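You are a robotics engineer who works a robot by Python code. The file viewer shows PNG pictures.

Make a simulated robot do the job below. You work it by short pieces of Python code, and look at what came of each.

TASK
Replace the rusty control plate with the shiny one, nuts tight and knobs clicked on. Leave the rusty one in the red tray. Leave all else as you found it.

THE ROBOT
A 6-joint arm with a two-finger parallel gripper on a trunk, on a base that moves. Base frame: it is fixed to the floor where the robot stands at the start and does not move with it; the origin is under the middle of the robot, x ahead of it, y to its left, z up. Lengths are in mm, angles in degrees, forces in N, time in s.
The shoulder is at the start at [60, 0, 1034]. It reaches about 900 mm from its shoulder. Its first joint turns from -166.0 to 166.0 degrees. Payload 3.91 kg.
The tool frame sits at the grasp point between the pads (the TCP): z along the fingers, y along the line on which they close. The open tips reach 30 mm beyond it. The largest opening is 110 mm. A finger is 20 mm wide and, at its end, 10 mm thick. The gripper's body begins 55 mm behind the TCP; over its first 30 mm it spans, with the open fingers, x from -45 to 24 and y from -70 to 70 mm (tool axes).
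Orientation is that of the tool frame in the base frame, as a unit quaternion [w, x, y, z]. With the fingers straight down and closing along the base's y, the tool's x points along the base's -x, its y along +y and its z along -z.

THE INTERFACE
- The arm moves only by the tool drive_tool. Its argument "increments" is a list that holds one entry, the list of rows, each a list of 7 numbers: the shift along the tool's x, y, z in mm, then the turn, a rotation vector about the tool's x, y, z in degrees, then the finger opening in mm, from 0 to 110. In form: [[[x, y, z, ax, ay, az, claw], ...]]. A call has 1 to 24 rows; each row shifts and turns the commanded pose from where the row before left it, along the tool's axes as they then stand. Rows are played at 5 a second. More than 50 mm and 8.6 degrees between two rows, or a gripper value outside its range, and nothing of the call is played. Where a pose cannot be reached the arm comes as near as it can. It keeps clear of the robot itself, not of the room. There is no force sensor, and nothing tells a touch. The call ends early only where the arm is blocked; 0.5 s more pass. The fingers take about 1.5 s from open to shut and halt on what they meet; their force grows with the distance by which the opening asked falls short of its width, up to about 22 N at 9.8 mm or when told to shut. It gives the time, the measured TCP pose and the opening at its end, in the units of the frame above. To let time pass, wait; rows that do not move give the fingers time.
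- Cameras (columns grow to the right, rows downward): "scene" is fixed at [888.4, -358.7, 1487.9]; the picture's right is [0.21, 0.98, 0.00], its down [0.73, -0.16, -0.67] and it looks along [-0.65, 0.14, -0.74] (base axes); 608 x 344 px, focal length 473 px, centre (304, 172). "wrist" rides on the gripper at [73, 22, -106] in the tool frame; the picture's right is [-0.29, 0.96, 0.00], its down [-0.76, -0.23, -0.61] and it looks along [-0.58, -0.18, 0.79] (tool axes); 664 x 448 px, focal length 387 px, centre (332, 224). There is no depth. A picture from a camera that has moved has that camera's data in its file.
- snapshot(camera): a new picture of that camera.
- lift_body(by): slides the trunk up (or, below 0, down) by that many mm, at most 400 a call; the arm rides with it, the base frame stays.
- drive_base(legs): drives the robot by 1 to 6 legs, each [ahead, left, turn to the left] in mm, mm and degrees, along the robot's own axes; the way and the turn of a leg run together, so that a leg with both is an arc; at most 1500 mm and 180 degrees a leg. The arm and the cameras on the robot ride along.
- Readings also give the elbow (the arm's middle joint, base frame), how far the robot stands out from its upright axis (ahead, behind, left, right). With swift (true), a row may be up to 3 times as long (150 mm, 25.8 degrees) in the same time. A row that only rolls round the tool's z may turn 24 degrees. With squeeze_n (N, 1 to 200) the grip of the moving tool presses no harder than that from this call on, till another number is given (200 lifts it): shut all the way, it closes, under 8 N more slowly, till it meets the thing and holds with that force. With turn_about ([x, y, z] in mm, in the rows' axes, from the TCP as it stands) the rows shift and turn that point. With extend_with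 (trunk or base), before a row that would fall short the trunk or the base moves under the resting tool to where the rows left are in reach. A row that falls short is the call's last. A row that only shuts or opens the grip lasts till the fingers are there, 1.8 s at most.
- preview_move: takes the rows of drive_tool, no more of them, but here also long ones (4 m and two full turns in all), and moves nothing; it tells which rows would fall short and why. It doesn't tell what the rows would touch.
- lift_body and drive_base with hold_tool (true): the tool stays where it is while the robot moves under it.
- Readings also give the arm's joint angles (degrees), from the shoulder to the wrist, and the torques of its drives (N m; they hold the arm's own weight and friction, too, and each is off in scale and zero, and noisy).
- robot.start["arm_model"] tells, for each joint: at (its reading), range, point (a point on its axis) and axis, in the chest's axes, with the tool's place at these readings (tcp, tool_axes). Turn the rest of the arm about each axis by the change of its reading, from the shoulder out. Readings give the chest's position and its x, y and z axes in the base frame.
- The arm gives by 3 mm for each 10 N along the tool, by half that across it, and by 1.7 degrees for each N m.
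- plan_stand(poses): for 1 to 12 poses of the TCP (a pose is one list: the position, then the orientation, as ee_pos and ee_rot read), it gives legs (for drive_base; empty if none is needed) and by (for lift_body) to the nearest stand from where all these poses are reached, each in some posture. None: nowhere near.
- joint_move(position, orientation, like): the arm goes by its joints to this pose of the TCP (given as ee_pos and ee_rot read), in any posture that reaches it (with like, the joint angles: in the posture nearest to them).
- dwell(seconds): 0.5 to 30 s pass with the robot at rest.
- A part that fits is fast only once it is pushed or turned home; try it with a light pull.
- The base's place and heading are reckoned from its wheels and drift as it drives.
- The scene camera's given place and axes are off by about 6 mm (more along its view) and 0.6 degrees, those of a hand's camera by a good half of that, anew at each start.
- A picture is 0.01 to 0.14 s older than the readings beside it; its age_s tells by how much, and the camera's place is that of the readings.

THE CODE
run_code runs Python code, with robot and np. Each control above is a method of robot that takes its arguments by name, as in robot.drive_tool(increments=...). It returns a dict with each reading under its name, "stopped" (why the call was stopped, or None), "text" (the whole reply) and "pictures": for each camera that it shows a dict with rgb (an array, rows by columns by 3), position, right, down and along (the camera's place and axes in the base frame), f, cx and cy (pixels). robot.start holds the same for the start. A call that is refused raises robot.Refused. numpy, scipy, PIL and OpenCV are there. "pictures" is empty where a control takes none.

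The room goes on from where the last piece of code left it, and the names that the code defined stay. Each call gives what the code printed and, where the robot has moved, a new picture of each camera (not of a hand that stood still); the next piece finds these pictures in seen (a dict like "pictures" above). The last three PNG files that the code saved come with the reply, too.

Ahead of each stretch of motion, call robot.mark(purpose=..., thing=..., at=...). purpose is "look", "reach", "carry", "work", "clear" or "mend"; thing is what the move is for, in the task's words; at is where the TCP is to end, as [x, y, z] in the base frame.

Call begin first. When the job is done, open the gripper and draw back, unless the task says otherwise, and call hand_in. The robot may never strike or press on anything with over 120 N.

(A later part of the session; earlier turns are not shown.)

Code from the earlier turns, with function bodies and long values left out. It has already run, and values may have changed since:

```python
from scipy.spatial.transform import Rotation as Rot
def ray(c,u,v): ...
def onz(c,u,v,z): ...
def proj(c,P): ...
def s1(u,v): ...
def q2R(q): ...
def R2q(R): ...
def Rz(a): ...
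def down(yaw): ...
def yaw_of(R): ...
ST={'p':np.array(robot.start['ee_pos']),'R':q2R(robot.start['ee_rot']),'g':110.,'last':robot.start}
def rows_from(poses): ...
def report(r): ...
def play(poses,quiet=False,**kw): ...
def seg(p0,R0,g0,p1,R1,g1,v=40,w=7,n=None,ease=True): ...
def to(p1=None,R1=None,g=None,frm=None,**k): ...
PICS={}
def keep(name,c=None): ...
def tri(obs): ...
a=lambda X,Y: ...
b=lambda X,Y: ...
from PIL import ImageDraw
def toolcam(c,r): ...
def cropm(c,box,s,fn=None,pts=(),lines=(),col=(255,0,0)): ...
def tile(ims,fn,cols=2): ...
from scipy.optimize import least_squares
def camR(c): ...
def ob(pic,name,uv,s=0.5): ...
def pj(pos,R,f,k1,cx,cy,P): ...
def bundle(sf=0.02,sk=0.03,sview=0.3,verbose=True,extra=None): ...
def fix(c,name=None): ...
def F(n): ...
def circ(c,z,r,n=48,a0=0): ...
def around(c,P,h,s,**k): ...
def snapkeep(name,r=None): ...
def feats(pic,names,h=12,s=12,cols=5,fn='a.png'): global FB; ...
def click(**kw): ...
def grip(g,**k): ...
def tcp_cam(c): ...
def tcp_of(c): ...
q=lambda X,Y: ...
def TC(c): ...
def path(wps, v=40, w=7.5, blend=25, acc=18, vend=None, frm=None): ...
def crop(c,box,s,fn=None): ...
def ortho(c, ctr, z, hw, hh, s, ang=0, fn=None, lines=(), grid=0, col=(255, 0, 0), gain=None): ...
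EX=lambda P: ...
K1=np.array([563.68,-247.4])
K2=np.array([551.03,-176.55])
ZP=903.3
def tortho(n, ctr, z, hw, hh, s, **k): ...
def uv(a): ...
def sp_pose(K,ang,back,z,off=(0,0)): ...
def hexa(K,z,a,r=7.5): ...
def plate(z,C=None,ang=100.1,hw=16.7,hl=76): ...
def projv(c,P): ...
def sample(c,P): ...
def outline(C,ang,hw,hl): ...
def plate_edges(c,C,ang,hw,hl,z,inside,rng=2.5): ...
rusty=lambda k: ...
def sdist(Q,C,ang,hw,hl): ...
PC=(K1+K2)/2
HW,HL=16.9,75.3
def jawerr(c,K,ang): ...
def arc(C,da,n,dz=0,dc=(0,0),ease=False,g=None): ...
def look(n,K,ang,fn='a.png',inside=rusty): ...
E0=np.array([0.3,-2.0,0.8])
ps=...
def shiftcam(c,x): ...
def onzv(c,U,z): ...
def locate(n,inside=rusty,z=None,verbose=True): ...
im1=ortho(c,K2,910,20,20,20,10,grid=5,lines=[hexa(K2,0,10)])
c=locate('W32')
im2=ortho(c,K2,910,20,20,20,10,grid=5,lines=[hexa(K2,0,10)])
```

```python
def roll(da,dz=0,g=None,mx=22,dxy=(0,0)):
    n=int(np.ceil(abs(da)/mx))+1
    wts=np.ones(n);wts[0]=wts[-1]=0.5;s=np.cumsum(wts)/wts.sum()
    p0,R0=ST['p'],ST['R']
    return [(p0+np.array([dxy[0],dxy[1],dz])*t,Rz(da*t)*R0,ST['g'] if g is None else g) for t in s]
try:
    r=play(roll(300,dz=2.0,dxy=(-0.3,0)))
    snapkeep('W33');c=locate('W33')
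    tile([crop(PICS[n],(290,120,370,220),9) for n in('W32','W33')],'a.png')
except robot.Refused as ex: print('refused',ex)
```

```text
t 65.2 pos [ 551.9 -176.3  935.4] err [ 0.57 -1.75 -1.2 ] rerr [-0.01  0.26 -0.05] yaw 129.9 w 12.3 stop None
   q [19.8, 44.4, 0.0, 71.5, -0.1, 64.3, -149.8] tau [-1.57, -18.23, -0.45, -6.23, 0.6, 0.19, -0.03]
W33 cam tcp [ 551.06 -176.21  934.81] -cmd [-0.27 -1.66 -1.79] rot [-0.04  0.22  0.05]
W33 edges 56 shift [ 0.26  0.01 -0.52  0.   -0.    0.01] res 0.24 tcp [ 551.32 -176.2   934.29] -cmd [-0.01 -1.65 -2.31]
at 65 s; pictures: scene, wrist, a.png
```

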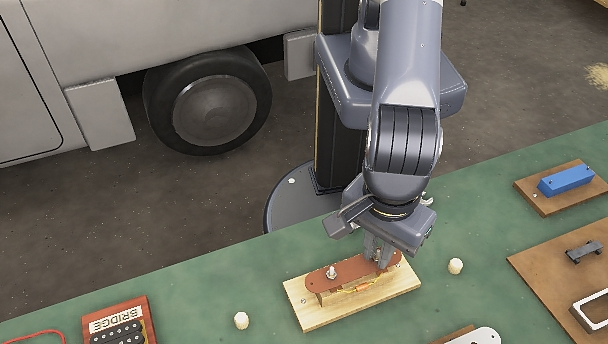

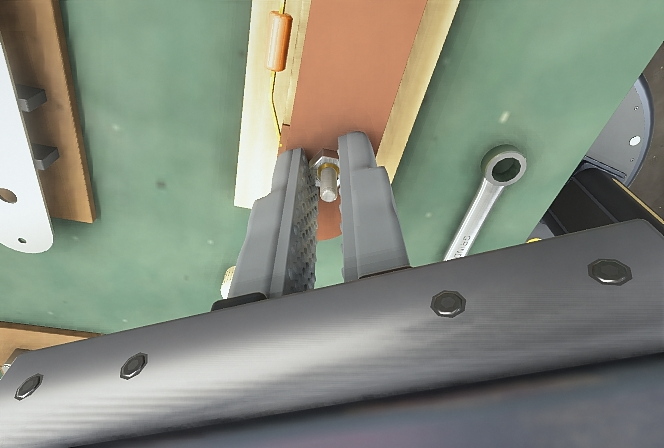

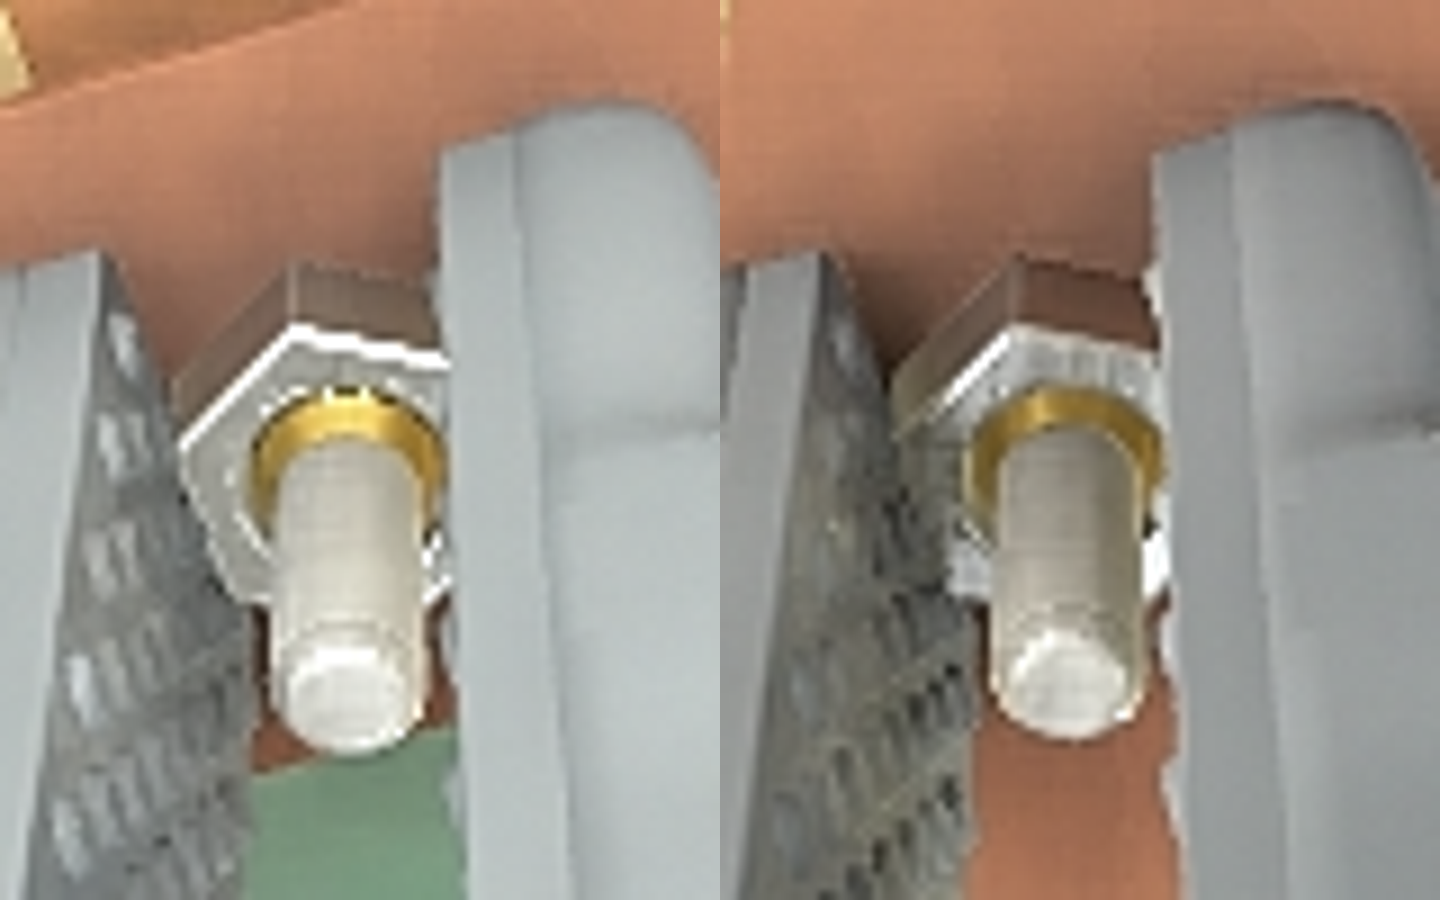

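```python
def stroke(da,zgrip,dz,name,gopen=22,close=0):
    p0,R0=ST['p'].copy(),ST['R']
    ps=[(p0,R0,gopen)]+roll(-da,dz=zgrip-p0[2],g=gopen,mx=23.5)
    ps.append((ps[-1][0],ps[-1][1],close))
    r=play(ps,quiet=True);snapkeep(name+'a')
    if r['stopped']: return r
    print('grip w',r['width'])
    r=play(roll(da,dz=dz,mx=23.5));snapkeep(name+'b');locate(name+'b')
    return r
def nutview(names,fn='a.png'):
    ims=[]
    for n in names:
        im=crop(PICS[n],(300,135,360,215),8);d=ImageDraw.Draw(im)
        for y in range(0,640,40): d.line([0,y,12,y],fill=(255,0,0));d.line([236,y,244,y],fill=(255,0,0))
        d.text((20,4),n,fill=(0,0,255));ims.append(im)
    tile(ims,fn,4)
r=stroke(300,935.6,3.0,'WN2_2')
nutview(['W32','W33','WN2_2a','WN2_2b'])
```

```text
WN2_2a cam tcp [ 551.53 -176.45  934.64] -cmd [ 0.2  -1.9  -0.96] rot [-0.03  0.09 -0.37]
grip w 12.4
t 72.5 pos [ 551.2 -176.   934.8] err [-0.13 -1.45 -3.8 ] rerr [-0.1   0.05  0.2 ] yaw 130.2 w 12.3 stop None
   q [19.7, 44.3, 0.0, 71.7, -0.2, 64.1, -149.8] tau [-1.17, -21.42, -0.13, -9.02, 0.05, -0.71, -0.03]
WN2_2b cam tcp [ 550.85 -176.02  935.1 ] -cmd [-0.48 -1.47 -3.5 ] rot [-0.11  0.08  0.21]
WN2_2b edges 52 shift [ 0.05  0.27 -0.94  0.01 -0.   -0.01] res 0.25 tcp [ 550.89 -175.75  934.16] -cmd [-0.44 -1.2  -4.44]
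at 72 s; pictures: scene, wrist, a.png
```

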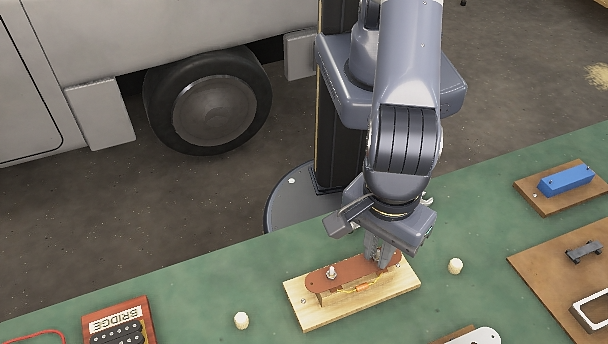

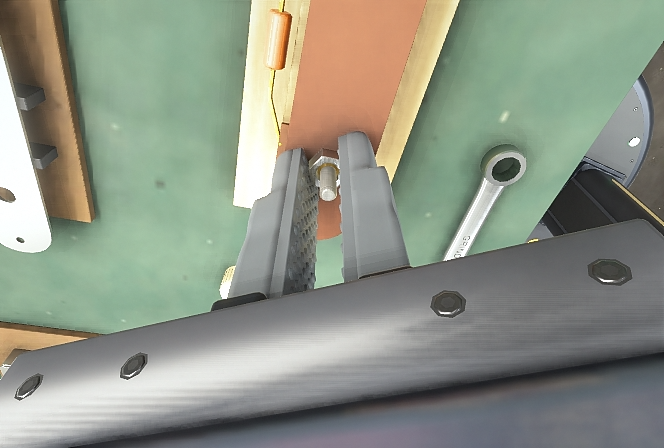

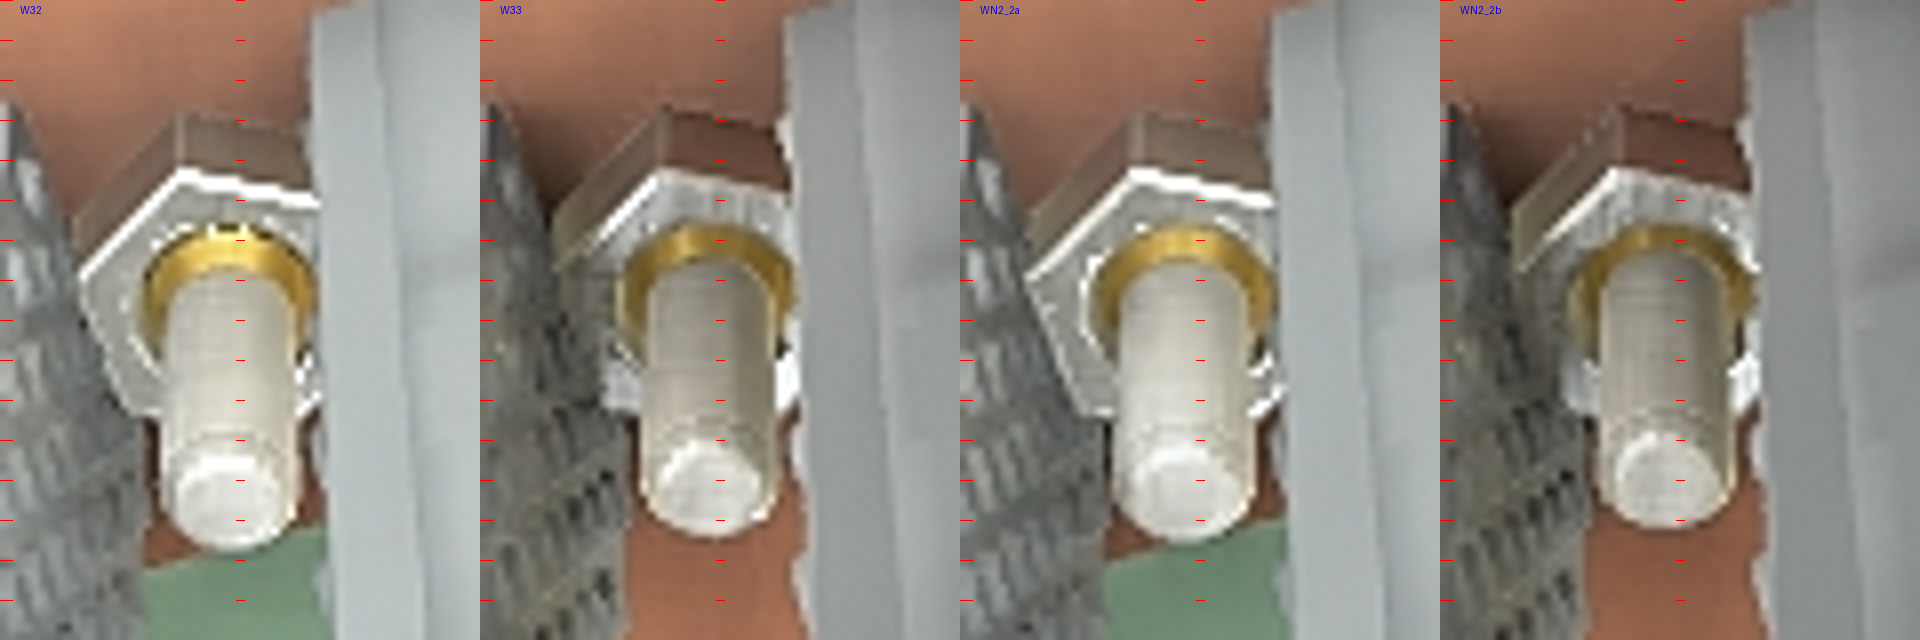

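```python
r=stroke(300,936.4,2.0,'WN2_3')
nutview(['WN2_2a','WN2_2b','WN2_3a','WN2_3b'])
```

```text
WN2_3a cam tcp [ 551.46 -176.54  934.38] -cmd [ 0.13 -1.99 -2.02] rot [-0.05 -0.17 -0.18]
grip w 12.4
t 79.8 pos [ 551.6 -177.1  935.9] err [ 0.27 -2.55 -2.5 ] rerr [-0.36  0.04  0.2 ] yaw 130.2 w 12.3 stop None
   q [19.8, 44.2, 0.0, 71.7, -0.2, 64.0, -149.7] tau [-1.36, -20.01, -0.45, -7.41, 0.11, -0.04, -0.01]
WN2_3b cam tcp [ 551.67 -177.02  935.83] -cmd [ 0.34 -2.47 -2.57] rot [-0.31  0.09  0.18]
WN2_3b edges 54 shift [-0.41  0.8  -1.01  0.02 -0.   -0.03] res 0.39 tcp [ 551.26 -176.23  934.82] -cmd [-0.07 -1.68 -3.58]
at 80 s; pictures: scene, wrist, a.png
```

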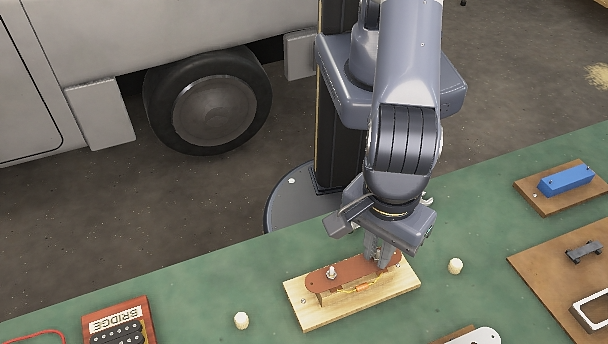

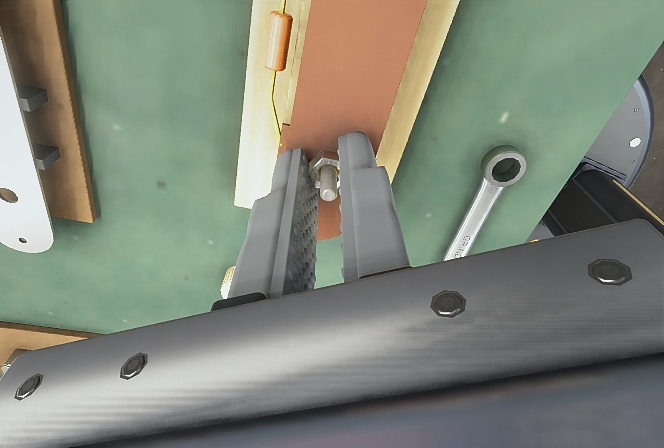

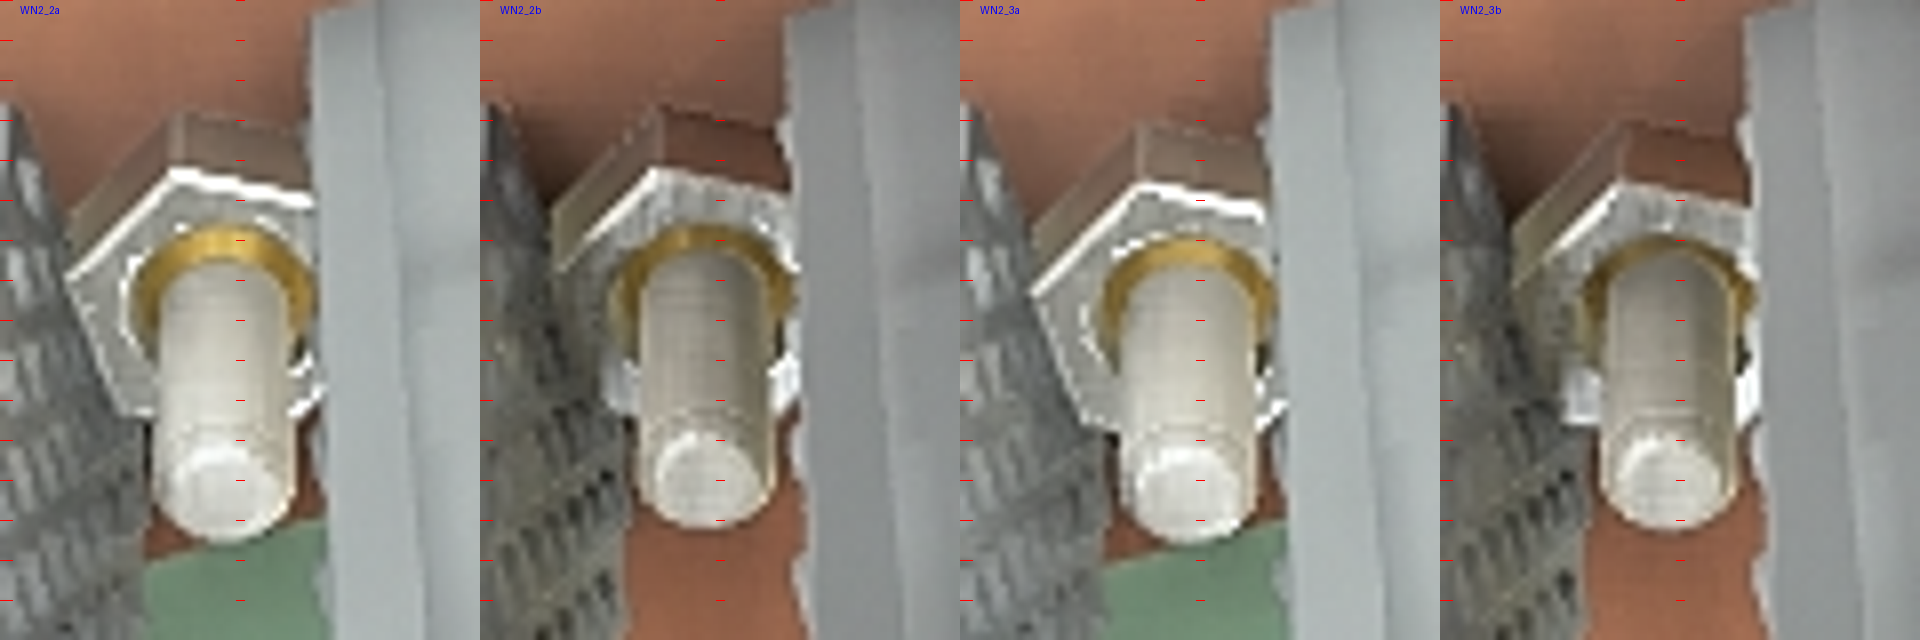

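```python
r=stroke(300,ST['p'][2]-0.8,2.0,'WN2_4')
nutview(['WN2_3a','WN2_3b','WN2_4a','WN2_4b'])
```

```text
WN2_4a cam tcp [ 551.95 -176.46  936.89] -cmd [ 0.62 -1.91 -0.71] rot [ 0.11  0.02 -0.33]
grip w 12.4
t 87.6 pos [ 551.  -175.7  939.4] err [-0.33 -1.15 -0.2 ] rerr [-0.1  -0.21 -0.16] yaw 129.8 w 12.3 stop None
   q [19.8, 43.9, 0.0, 71.8, 0.0, 64.1, -149.7] tau [-1.06, -18.48, -0.88, -5.96, -0.01, 0.05, 0.01]
WN2_4b cam tcp [ 551.23 -175.19  939.22] -cmd [-0.1  -0.64 -0.38] rot [-0.05 -0.25 -0.13]
WN2_4b edges 56 shift [-0.3  -0.14 -2.03  0.01 -0.   -0.01] res 0.55 tcp [ 550.93 -175.33  937.18] -cmd [-0.4  -0.78 -2.42]
at 88 s; pictures: scene, wrist, a.png
```

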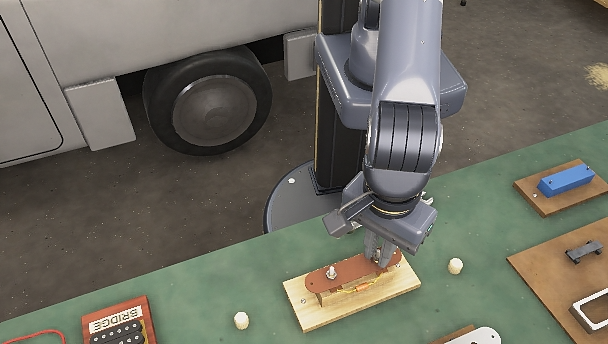

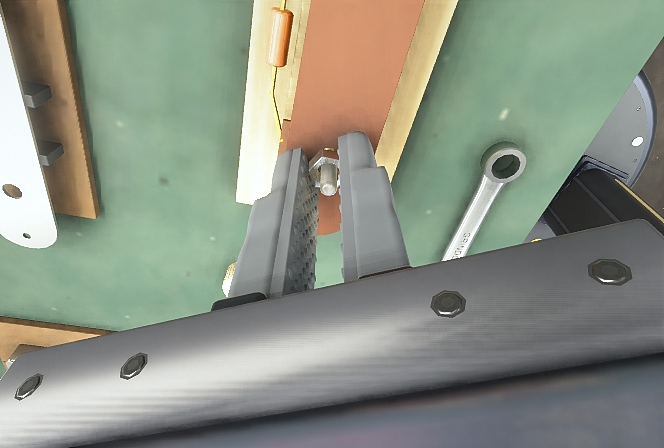

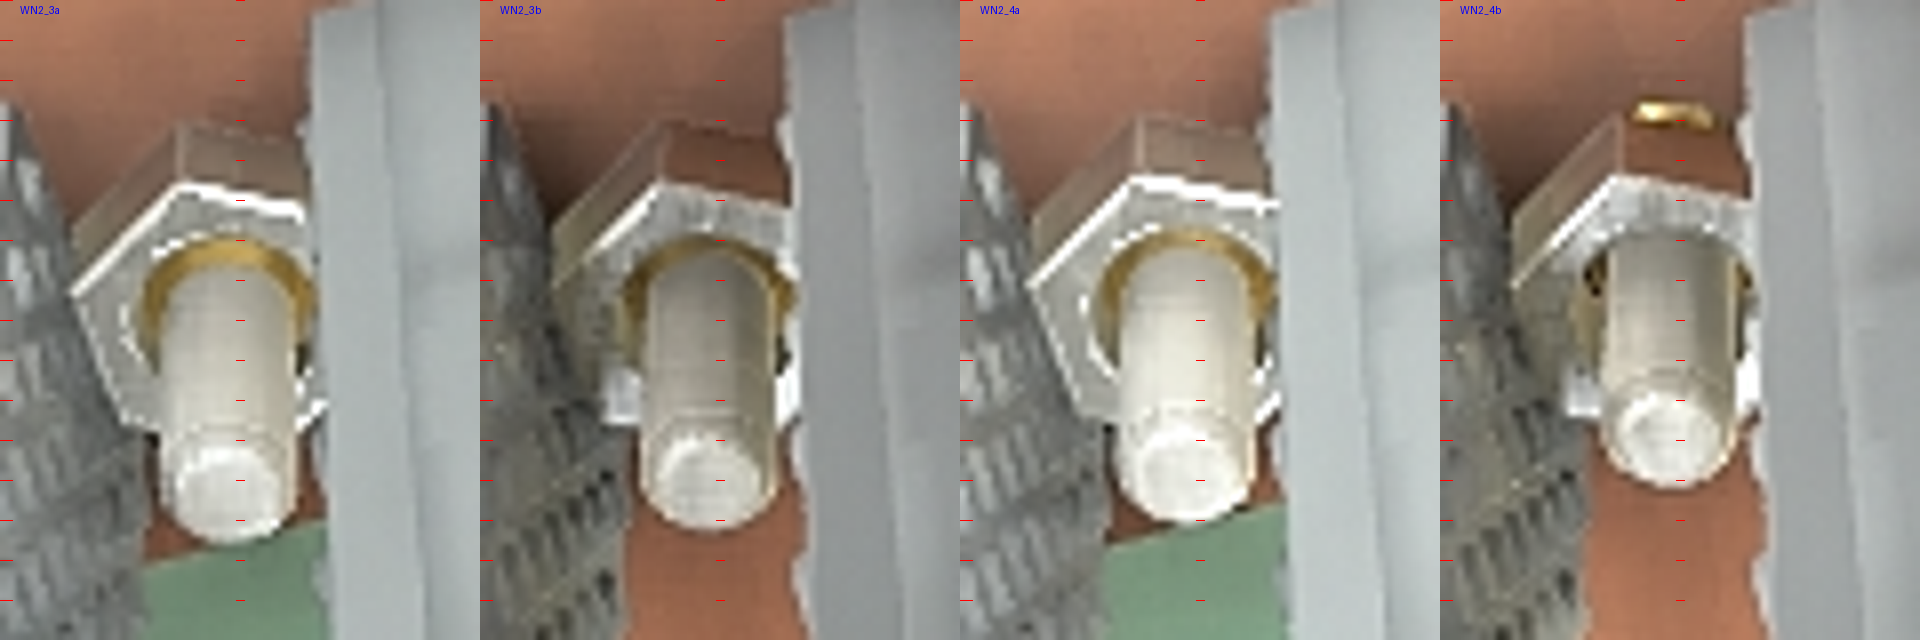

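```python
NB=np.array([503,-68.])
robot.mark(purpose='carry',thing='second nut',at=[*NB,880.5])
r=play(to(ST['p']+[0,0,28],v=7));snapkeep('W34')
nutview(['WN2_4b','W34'])
```

```text
t 89.0 pos [ 550.9 -177.1  965.6] err [-0.43 -2.55 -2.  ] rerr [-0.1  -0.21 -0.31] yaw 129.7 w 12.3 stop None
   q [19.8, 41.7, 0.0, 70.2, 0.0, 67.8, -149.5] tau [-0.67, -17.96, -0.29, -6.32, -0.04, 0.04, -0.02]
W34 cam tcp [ 550.74 -175.68  965.94] -cmd [-0.59 -1.13 -1.66] rot [-0.09 -0.13 -0.24]
at 89 s; pictures: scene, wrist, a.png
```

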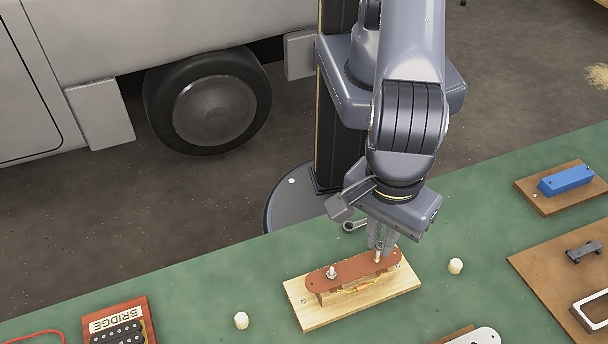

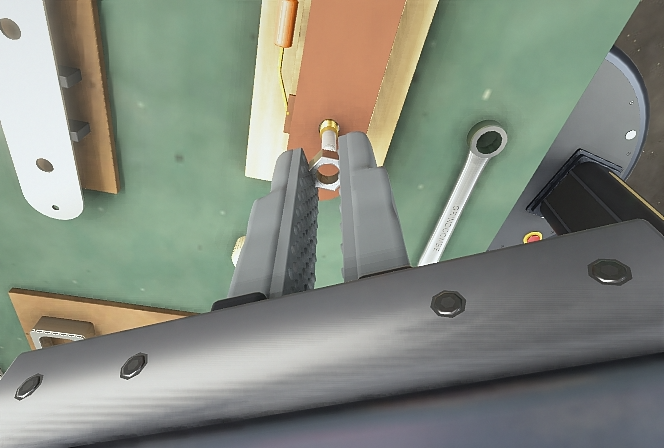

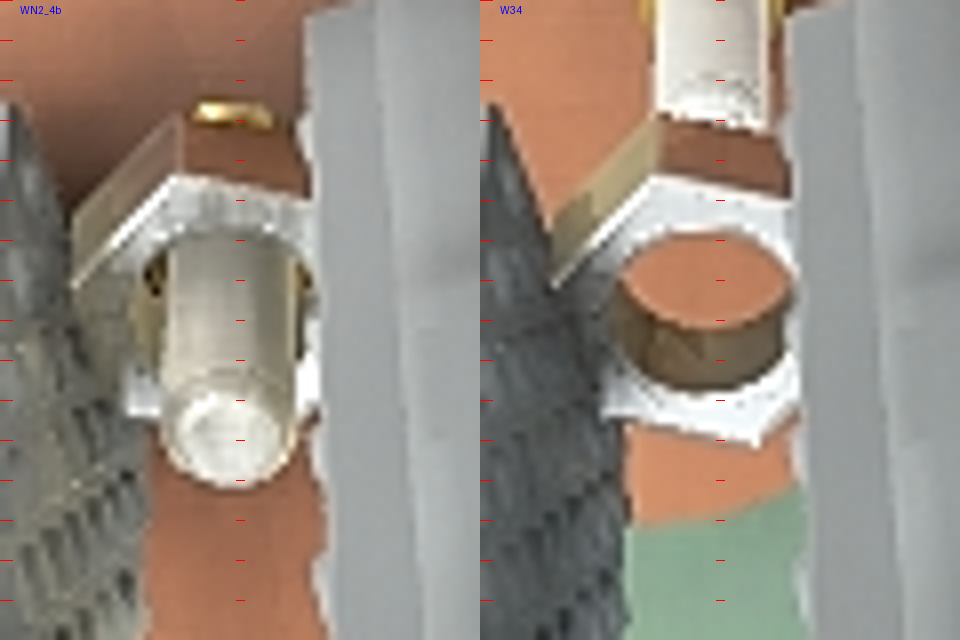

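```python
NUT2_OFF=(ST['p'].copy(),ST['R'])
ps=path([([*NB,968],down(50),None),([*NB,879.6],down(10),None)],blend=35,w=16,vend=4)
print(len(ps));r=play(ps);snapkeep('W35')
```

```text
14
Traceback (most recent call last):
  File "code50", line 4, in <module>
    print(len(ps));r=play(ps);snapkeep('W35')
                     ~~~~^^^^
  File "code4", line 26, in play
    r=robot.drive_tool(increments=[rows_from(ch)],**kw)
Refused: row 2 steps farther than a row can; nothing moved
at 89 s; pictures: scene, wrist
```

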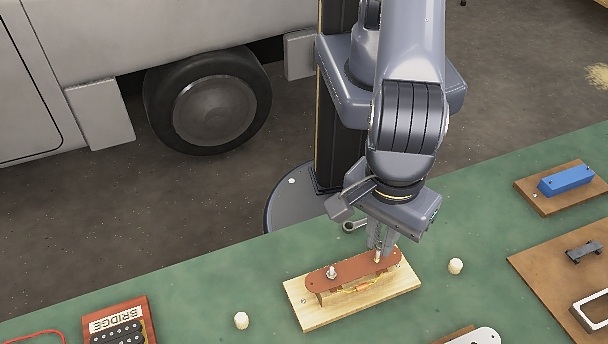

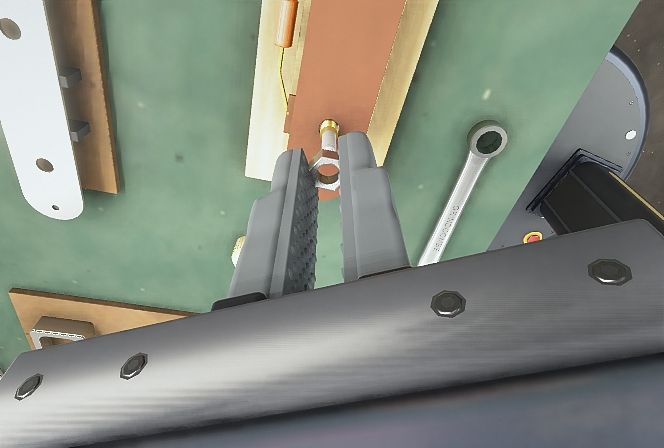

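```python
ps=path([([*NB,968],down(50),None),([*NB,879.6],down(10),None)],blend=35,w=8.5,vend=5,acc=25)
print(len(ps));r=play(ps);snapkeep('W35')
```

```text
19
t 93.1 pos [504.3 -70.8 879.6] err [ 1.3 -2.8  0. ] rerr [-0.22 -0.13  0.21] yaw 10.2 w 12.3 stop None
   q [8.9, 40.7, 0.0, 90.4, -0.2, 48.8, -18.8] tau [-0.69, -13.64, -0.67, -4.35, 0.2, 0.04, -0.1]
W35 cam tcp [504.22 -70.12 879.54] -cmd [ 1.22 -2.12 -0.06] rot [-0.23 -0.08  0.13]
at 93 s; pictures: scene, wrist
```

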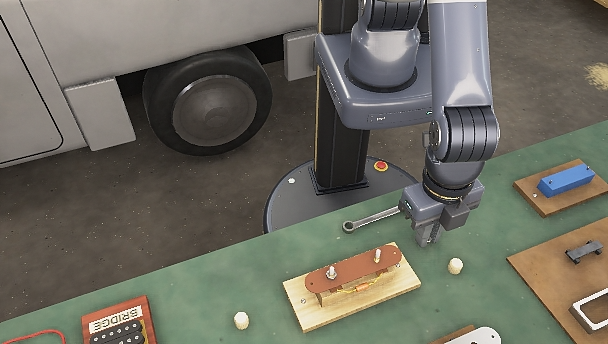

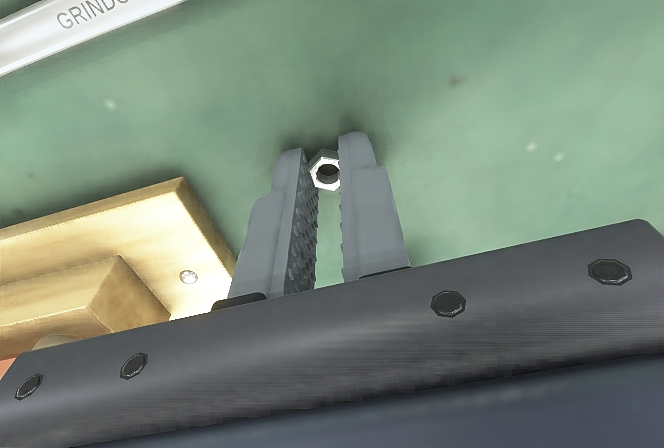

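```python
robot.mark(purpose='clear',thing='second nut',at=[*NB,930])
r=play([(ST['p'],ST['R'],24)],quiet=True);snapkeep('W36');PUTN2=(ST['p'].copy(),ST['R'])
robot.mark(purpose='reach',thing='first nut',at=[*K1,934.5])
C1=K1-np.array([0.0,-1.5])
ps=path([([*NB,975],down(-25),24),([*C1,975],down(-160),24),([*C1,953],down(-170),24)],blend=[35,10],v=45,w=10,acc=20,vend=10)
print(len(ps));r=play(ps,swift=True);snapkeep('W37')
c=locate('W37')
tile([ortho(c,K1,909.5,16,16,25,10,grid=5,lines=[hexa(K1,0,10)]),crop(PICS['W36'],(280,120,380,220),8)],'a.png')
```

```text
W36 cam tcp [503.41 -70.64 879.74] -cmd [ 0.41 -2.64  0.14] rot [-0.33 -0.08  0.11]
22
t 98.5 pos [ 564.2 -248.5  951.9] err [ 0.52 -2.6  -1.1 ] rerr [-0.02  0.23 -0.24] yaw -170.2 w 23.9 stop None
   q [26.3, 48.8, 0.0, 60.5, 0.0, 71.0, 144.0] tau [-0.63, -19.75, -0.35, -6.45, -0.07, -0.09, -0.06]
W37 cam tcp [ 563.4  -248.42  951.53] -cmd [-0.28 -2.52 -1.47] rot [ 0.03  0.24 -0.29]
W37 edges 173 shift [-0.5  -0.2  -0.38  0.01 -0.05 -0.06] res 0.42 tcp [ 562.9  -248.62  951.15] -cmd [-0.78 -2.72 -1.85]
at 99 s; pictures: scene, wrist, a.png
```

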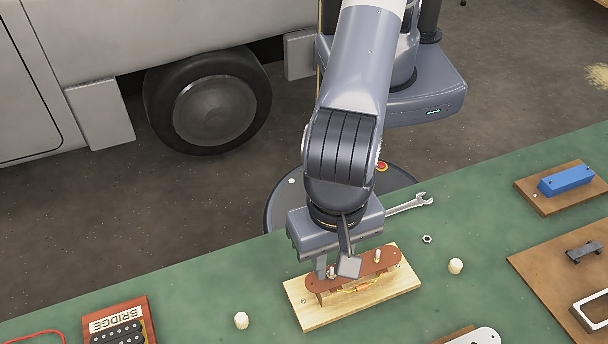

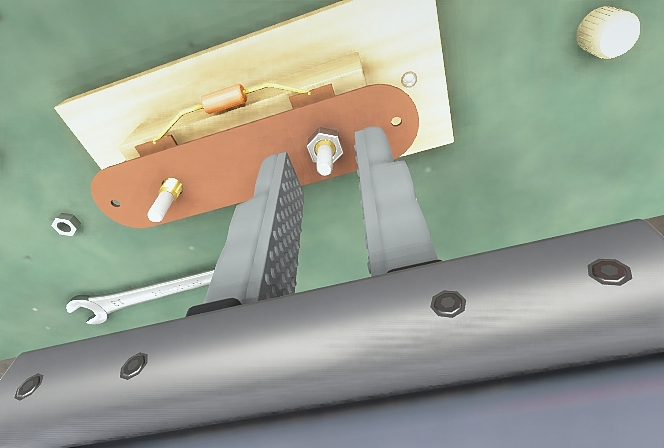

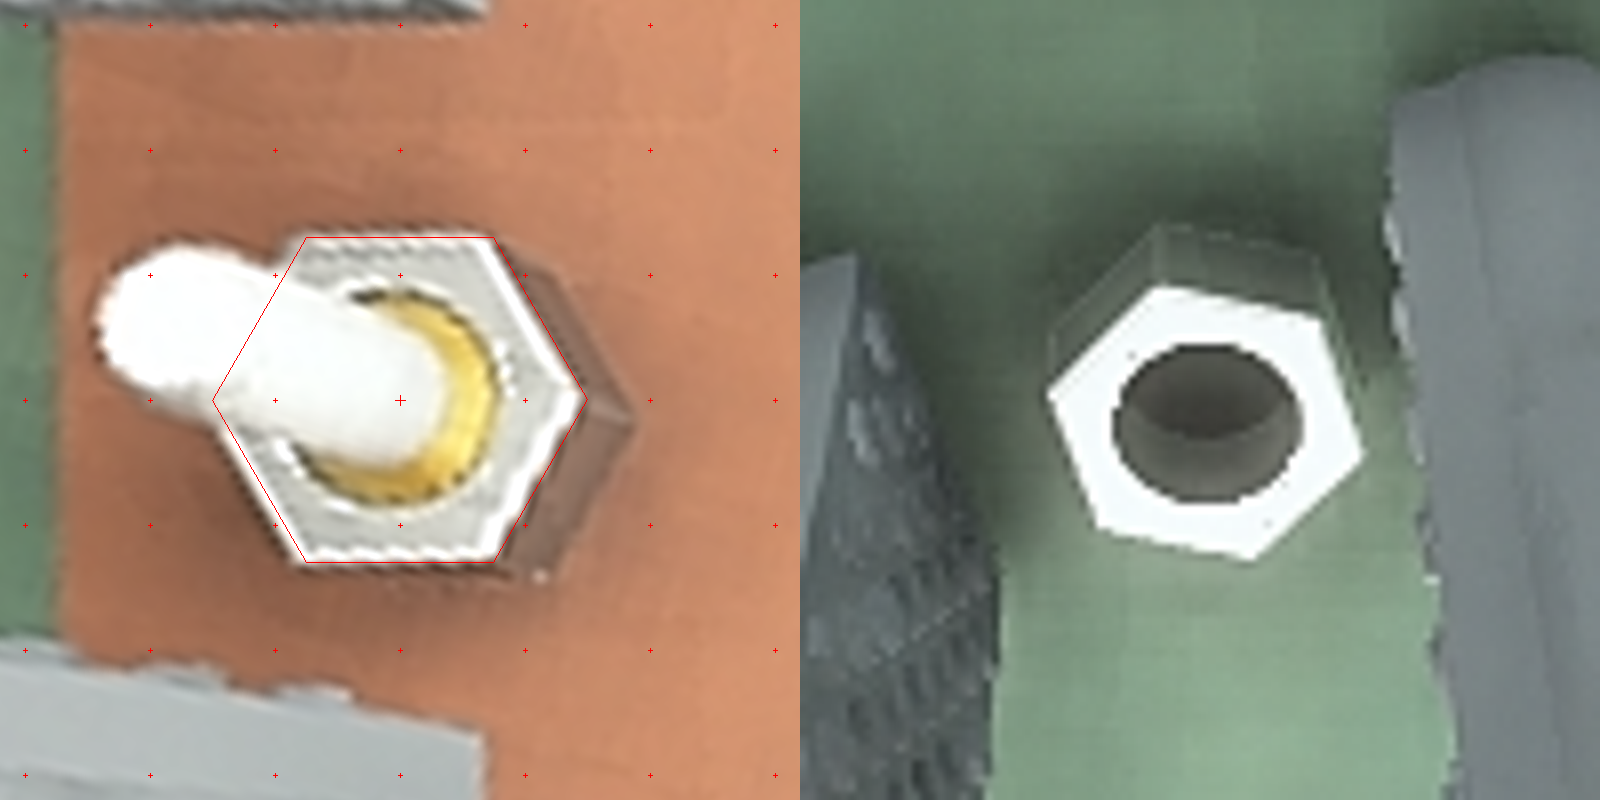

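```python
r=play(to([ST['p'][0]+0.5,ST['p'][1]+1.1,936.0],None,22,v=12));snapkeep('W38');c=locate('W38')
assert np.linalg.norm(c['tp'][:2]-K1)<1.3 and 933.3<c['tp'][2]<936
robot.mark(purpose='work',thing='first nut',at=[*K1,938])
r=grip(0);snapkeep('WN1_1a')
assert 11.5<r['width']<13.2
r=play(roll(300,dz=1.3,mx=23.5));snapkeep('WN1_1b');locate('WN1_1b')
r=stroke(300,ST['p'][2]-0.3,1.5,'WN1_2')
nutview(['WN1_1a','WN1_1b','WN1_2a','WN1_2b'])
```

```text
t 99.7 pos [ 565.1 -246.4  935. ] err [ 0.92 -1.6  -1.  ] rerr [-0.12  0.1  -0.13] yaw -170.1 w 22.2 stop None
   q [26.2, 49.9, 0.0, 61.5, 0.0, 68.7, 144.1] tau [-0.58, -20.05, -0.39, -6.32, -0.03, -0.01, -0.04]
W38 cam tcp [ 563.83 -246.62  934.42] -cmd [-0.35 -1.82 -1.58] rot [-0.08  0.11 -0.21]
W38 edges 160 shift [ 0.04 -0.76  0.46  0.   -0.06 -0.09] res 0.38 tcp [ 563.86 -247.38  934.88] -cmd [-0.32 -2.58 -1.12]
t 100.3 pos [ 565.  -246.3  935.3] err [ 0.82 -1.5  -0.7 ] rerr [-0.12  0.1  -0.13] yaw -170.1 w 12.3 stop None
   q [26.1, 49.9, 0.0, 61.4, -0.1, 68.8, 144.1] tau [-0.87, -19.99, -0.39, -6.15, -0.03, -0.17, -0.01]
WN1_1a cam tcp [ 563.72 -246.54  934.71] -cmd [-0.46 -1.74 -1.29] rot [-0.09  0.14 -0.2 ]
t 103.5 pos [ 563.8 -248.2  936.9] err [-0.38 -3.4  -0.4 ] rerr [-0.06  0.15 -0.05] yaw 129.9 w 12.2 stop None
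   q [26.1, 49.8, 0.0, 61.5, -0.1, 68.8, -156.0] tau [-2.43, -19.39, -0.4, -6.17, 0.55, 0.39, -0.08]
WN1_1b cam tcp [ 563.45 -248.    936.36] -cmd [-0.73 -3.2  -0.94] rot [-0.02  0.17 -0.09]
WN1_1b edges 71 shift [ 0.33  0.56 -0.64  0.   -0.   -0.  ] res 0.41 tcp [ 563.78 -247.44  935.72] -cmd [-0.4  -2.64 -1.58]
WN1_2a cam tcp [ 564.62 -247.38  936.6 ] -cmd [ 0.44 -2.58 -0.4 ] rot [ 0.   -0.02 -0.33]
grip w 12.2
t 111.1 pos [ 563.7 -248.   937.2] err [-0.48 -3.2  -1.3 ] rerr [ 0.15  0.31 -0.16] yaw 129.8 w 12.2 stop None
   q [26.2, 49.8, 0.0, 61.4, -0.1, 69.0, -156.0] tau [-2.26, -22.07, -0.66, -7.03, 0.34, -0.05, -0.05]
WN1_2b cam tcp [ 563.82 -246.9   936.91] -cmd [-0.36 -2.1  -1.59] rot [ 0.13  0.25 -0.08]
WN1_2b edges 70 shift [ 0.06 -0.61 -1.18 -0.02 -0.01 -0.07] res 0.34 tcp [ 563.87 -247.52  935.73] -cmd [-0.31 -2.72 -2.77]
at 111 s; pictures: scene, wrist, a.png
```

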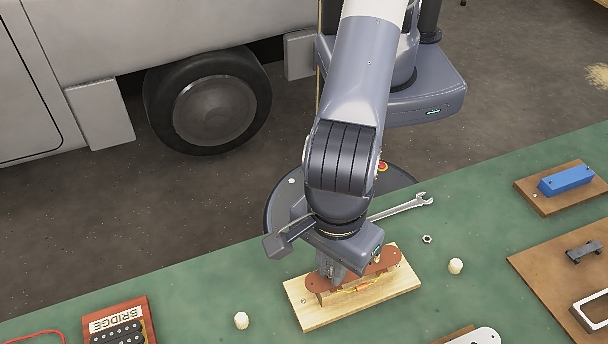

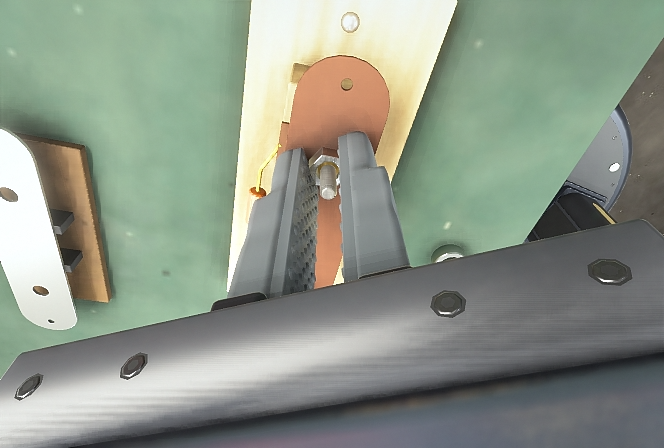

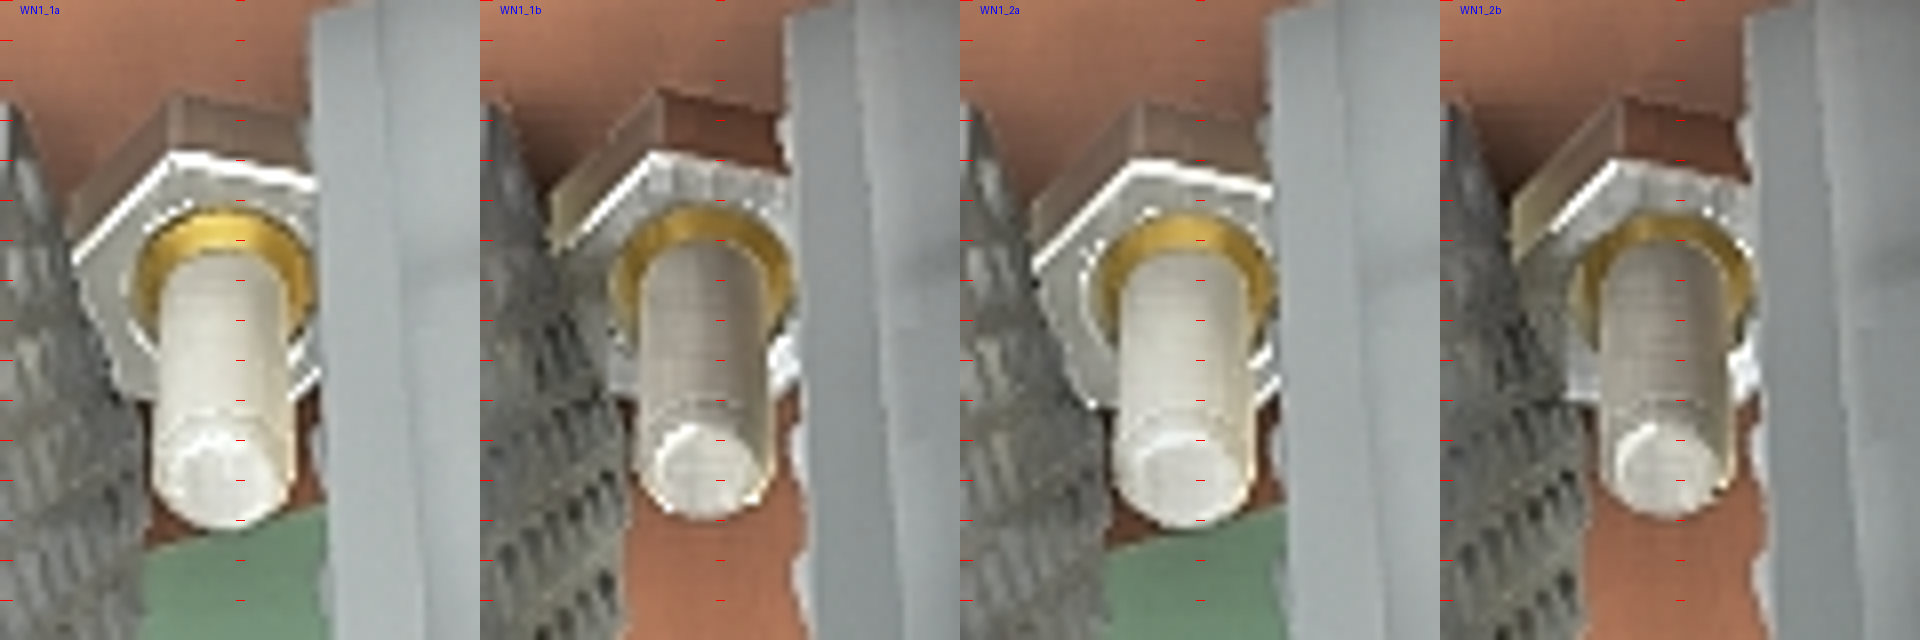

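```python
r=stroke(300,ST['p'][2]-0.3,1.8,'WN1_3')
nutview(['WN1_2a','WN1_2b','WN1_3a','WN1_3b'])
```

```text
WN1_3a cam tcp [ 563.89 -247.31  938.14] -cmd [-0.29 -2.51 -0.06] rot [ 0.18 -0.19 -0.18]
grip w 12.2
t 118.5 pos [ 564.1 -248.1  937.8] err [-0.08 -3.3  -2.2 ] rerr [-0.21  0.35  0.1 ] yaw 130.1 w 12.2 stop None
   q [26.1, 49.7, 0.0, 61.2, -0.3, 69.2, -156.1] tau [-1.79, -19.88, -0.48, -6.24, 0.39, 0.1, -0.04]
WN1_3b cam tcp [ 563.81 -247.16  937.8 ] -cmd [-0.37 -2.36 -2.2 ] rot [-0.22  0.25  0.16]
WN1_3b edges 75 shift [ 0.3  -0.53 -0.43 -0.02 -0.01 -0.05] res 0.38 tcp [ 564.11 -247.7   937.37] -cmd [-0.07 -2.9  -2.63]
at 118 s; pictures: scene, wrist, a.png
```

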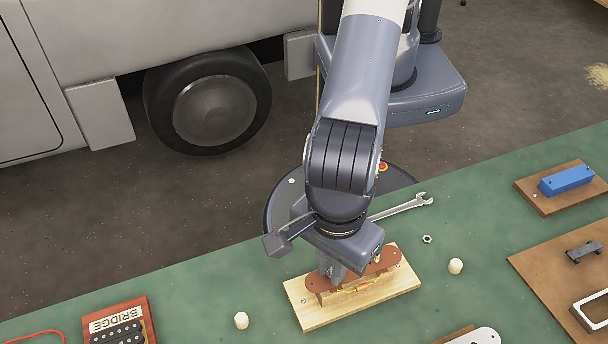

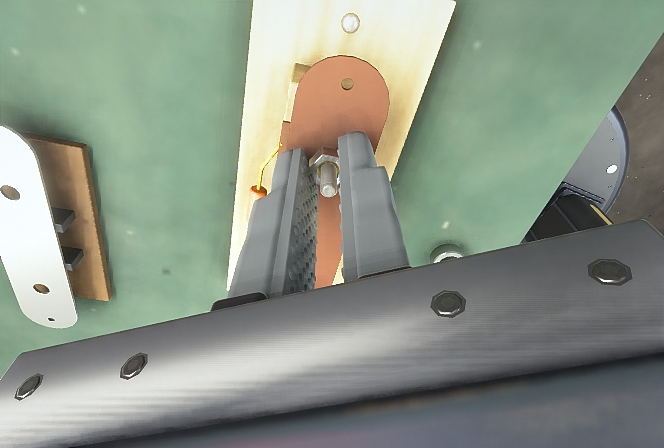

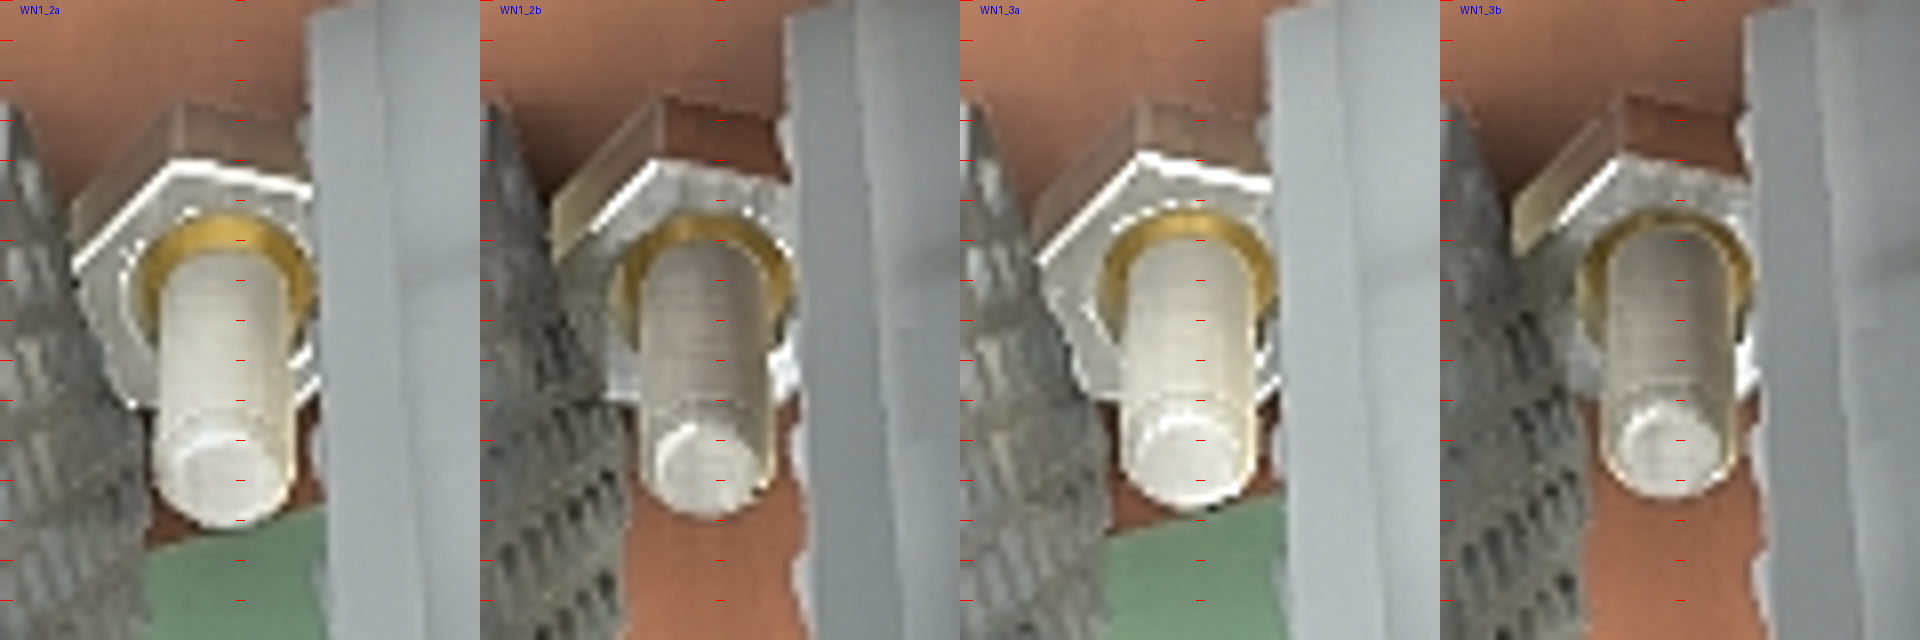

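```python
r=stroke(300,ST['p'][2]-0.8,2.4,'WN1_4')
nutview(['WN1_3a','WN1_3b','WN1_4a','WN1_4b'])
```

```text
WN1_4a cam tcp [ 562.77 -247.05  937.94] -cmd [-1.41 -2.25 -1.26] rot [-0.01  0.03 -0.13]
grip w 12.3
t 125.9 pos [ 565.6 -247.8  940.6] err [ 1.42 -3.   -1.  ] rerr [-0.06  0.15 -0.05] yaw 129.9 w 12.2 stop None
   q [26.1, 49.5, 0.0, 61.2, -0.2, 69.3, -156.0] tau [-0.7, -19.79, -0.71, -6.42, -0.01, 0.04, -0.02]
WN1_4b cam tcp [ 564.64 -246.86  940.29] -cmd [ 0.46 -2.06 -1.31] rot [-0.09  0.19 -0.04]
WN1_4b edges 70 shift [-0.49 -0.13 -0.64  0.01 -0.    0.01] res 0.25 tcp [ 564.15 -246.98  939.64] -cmd [-0.03 -2.18 -1.96]
at 126 s; pictures: scene, wrist, a.png
```

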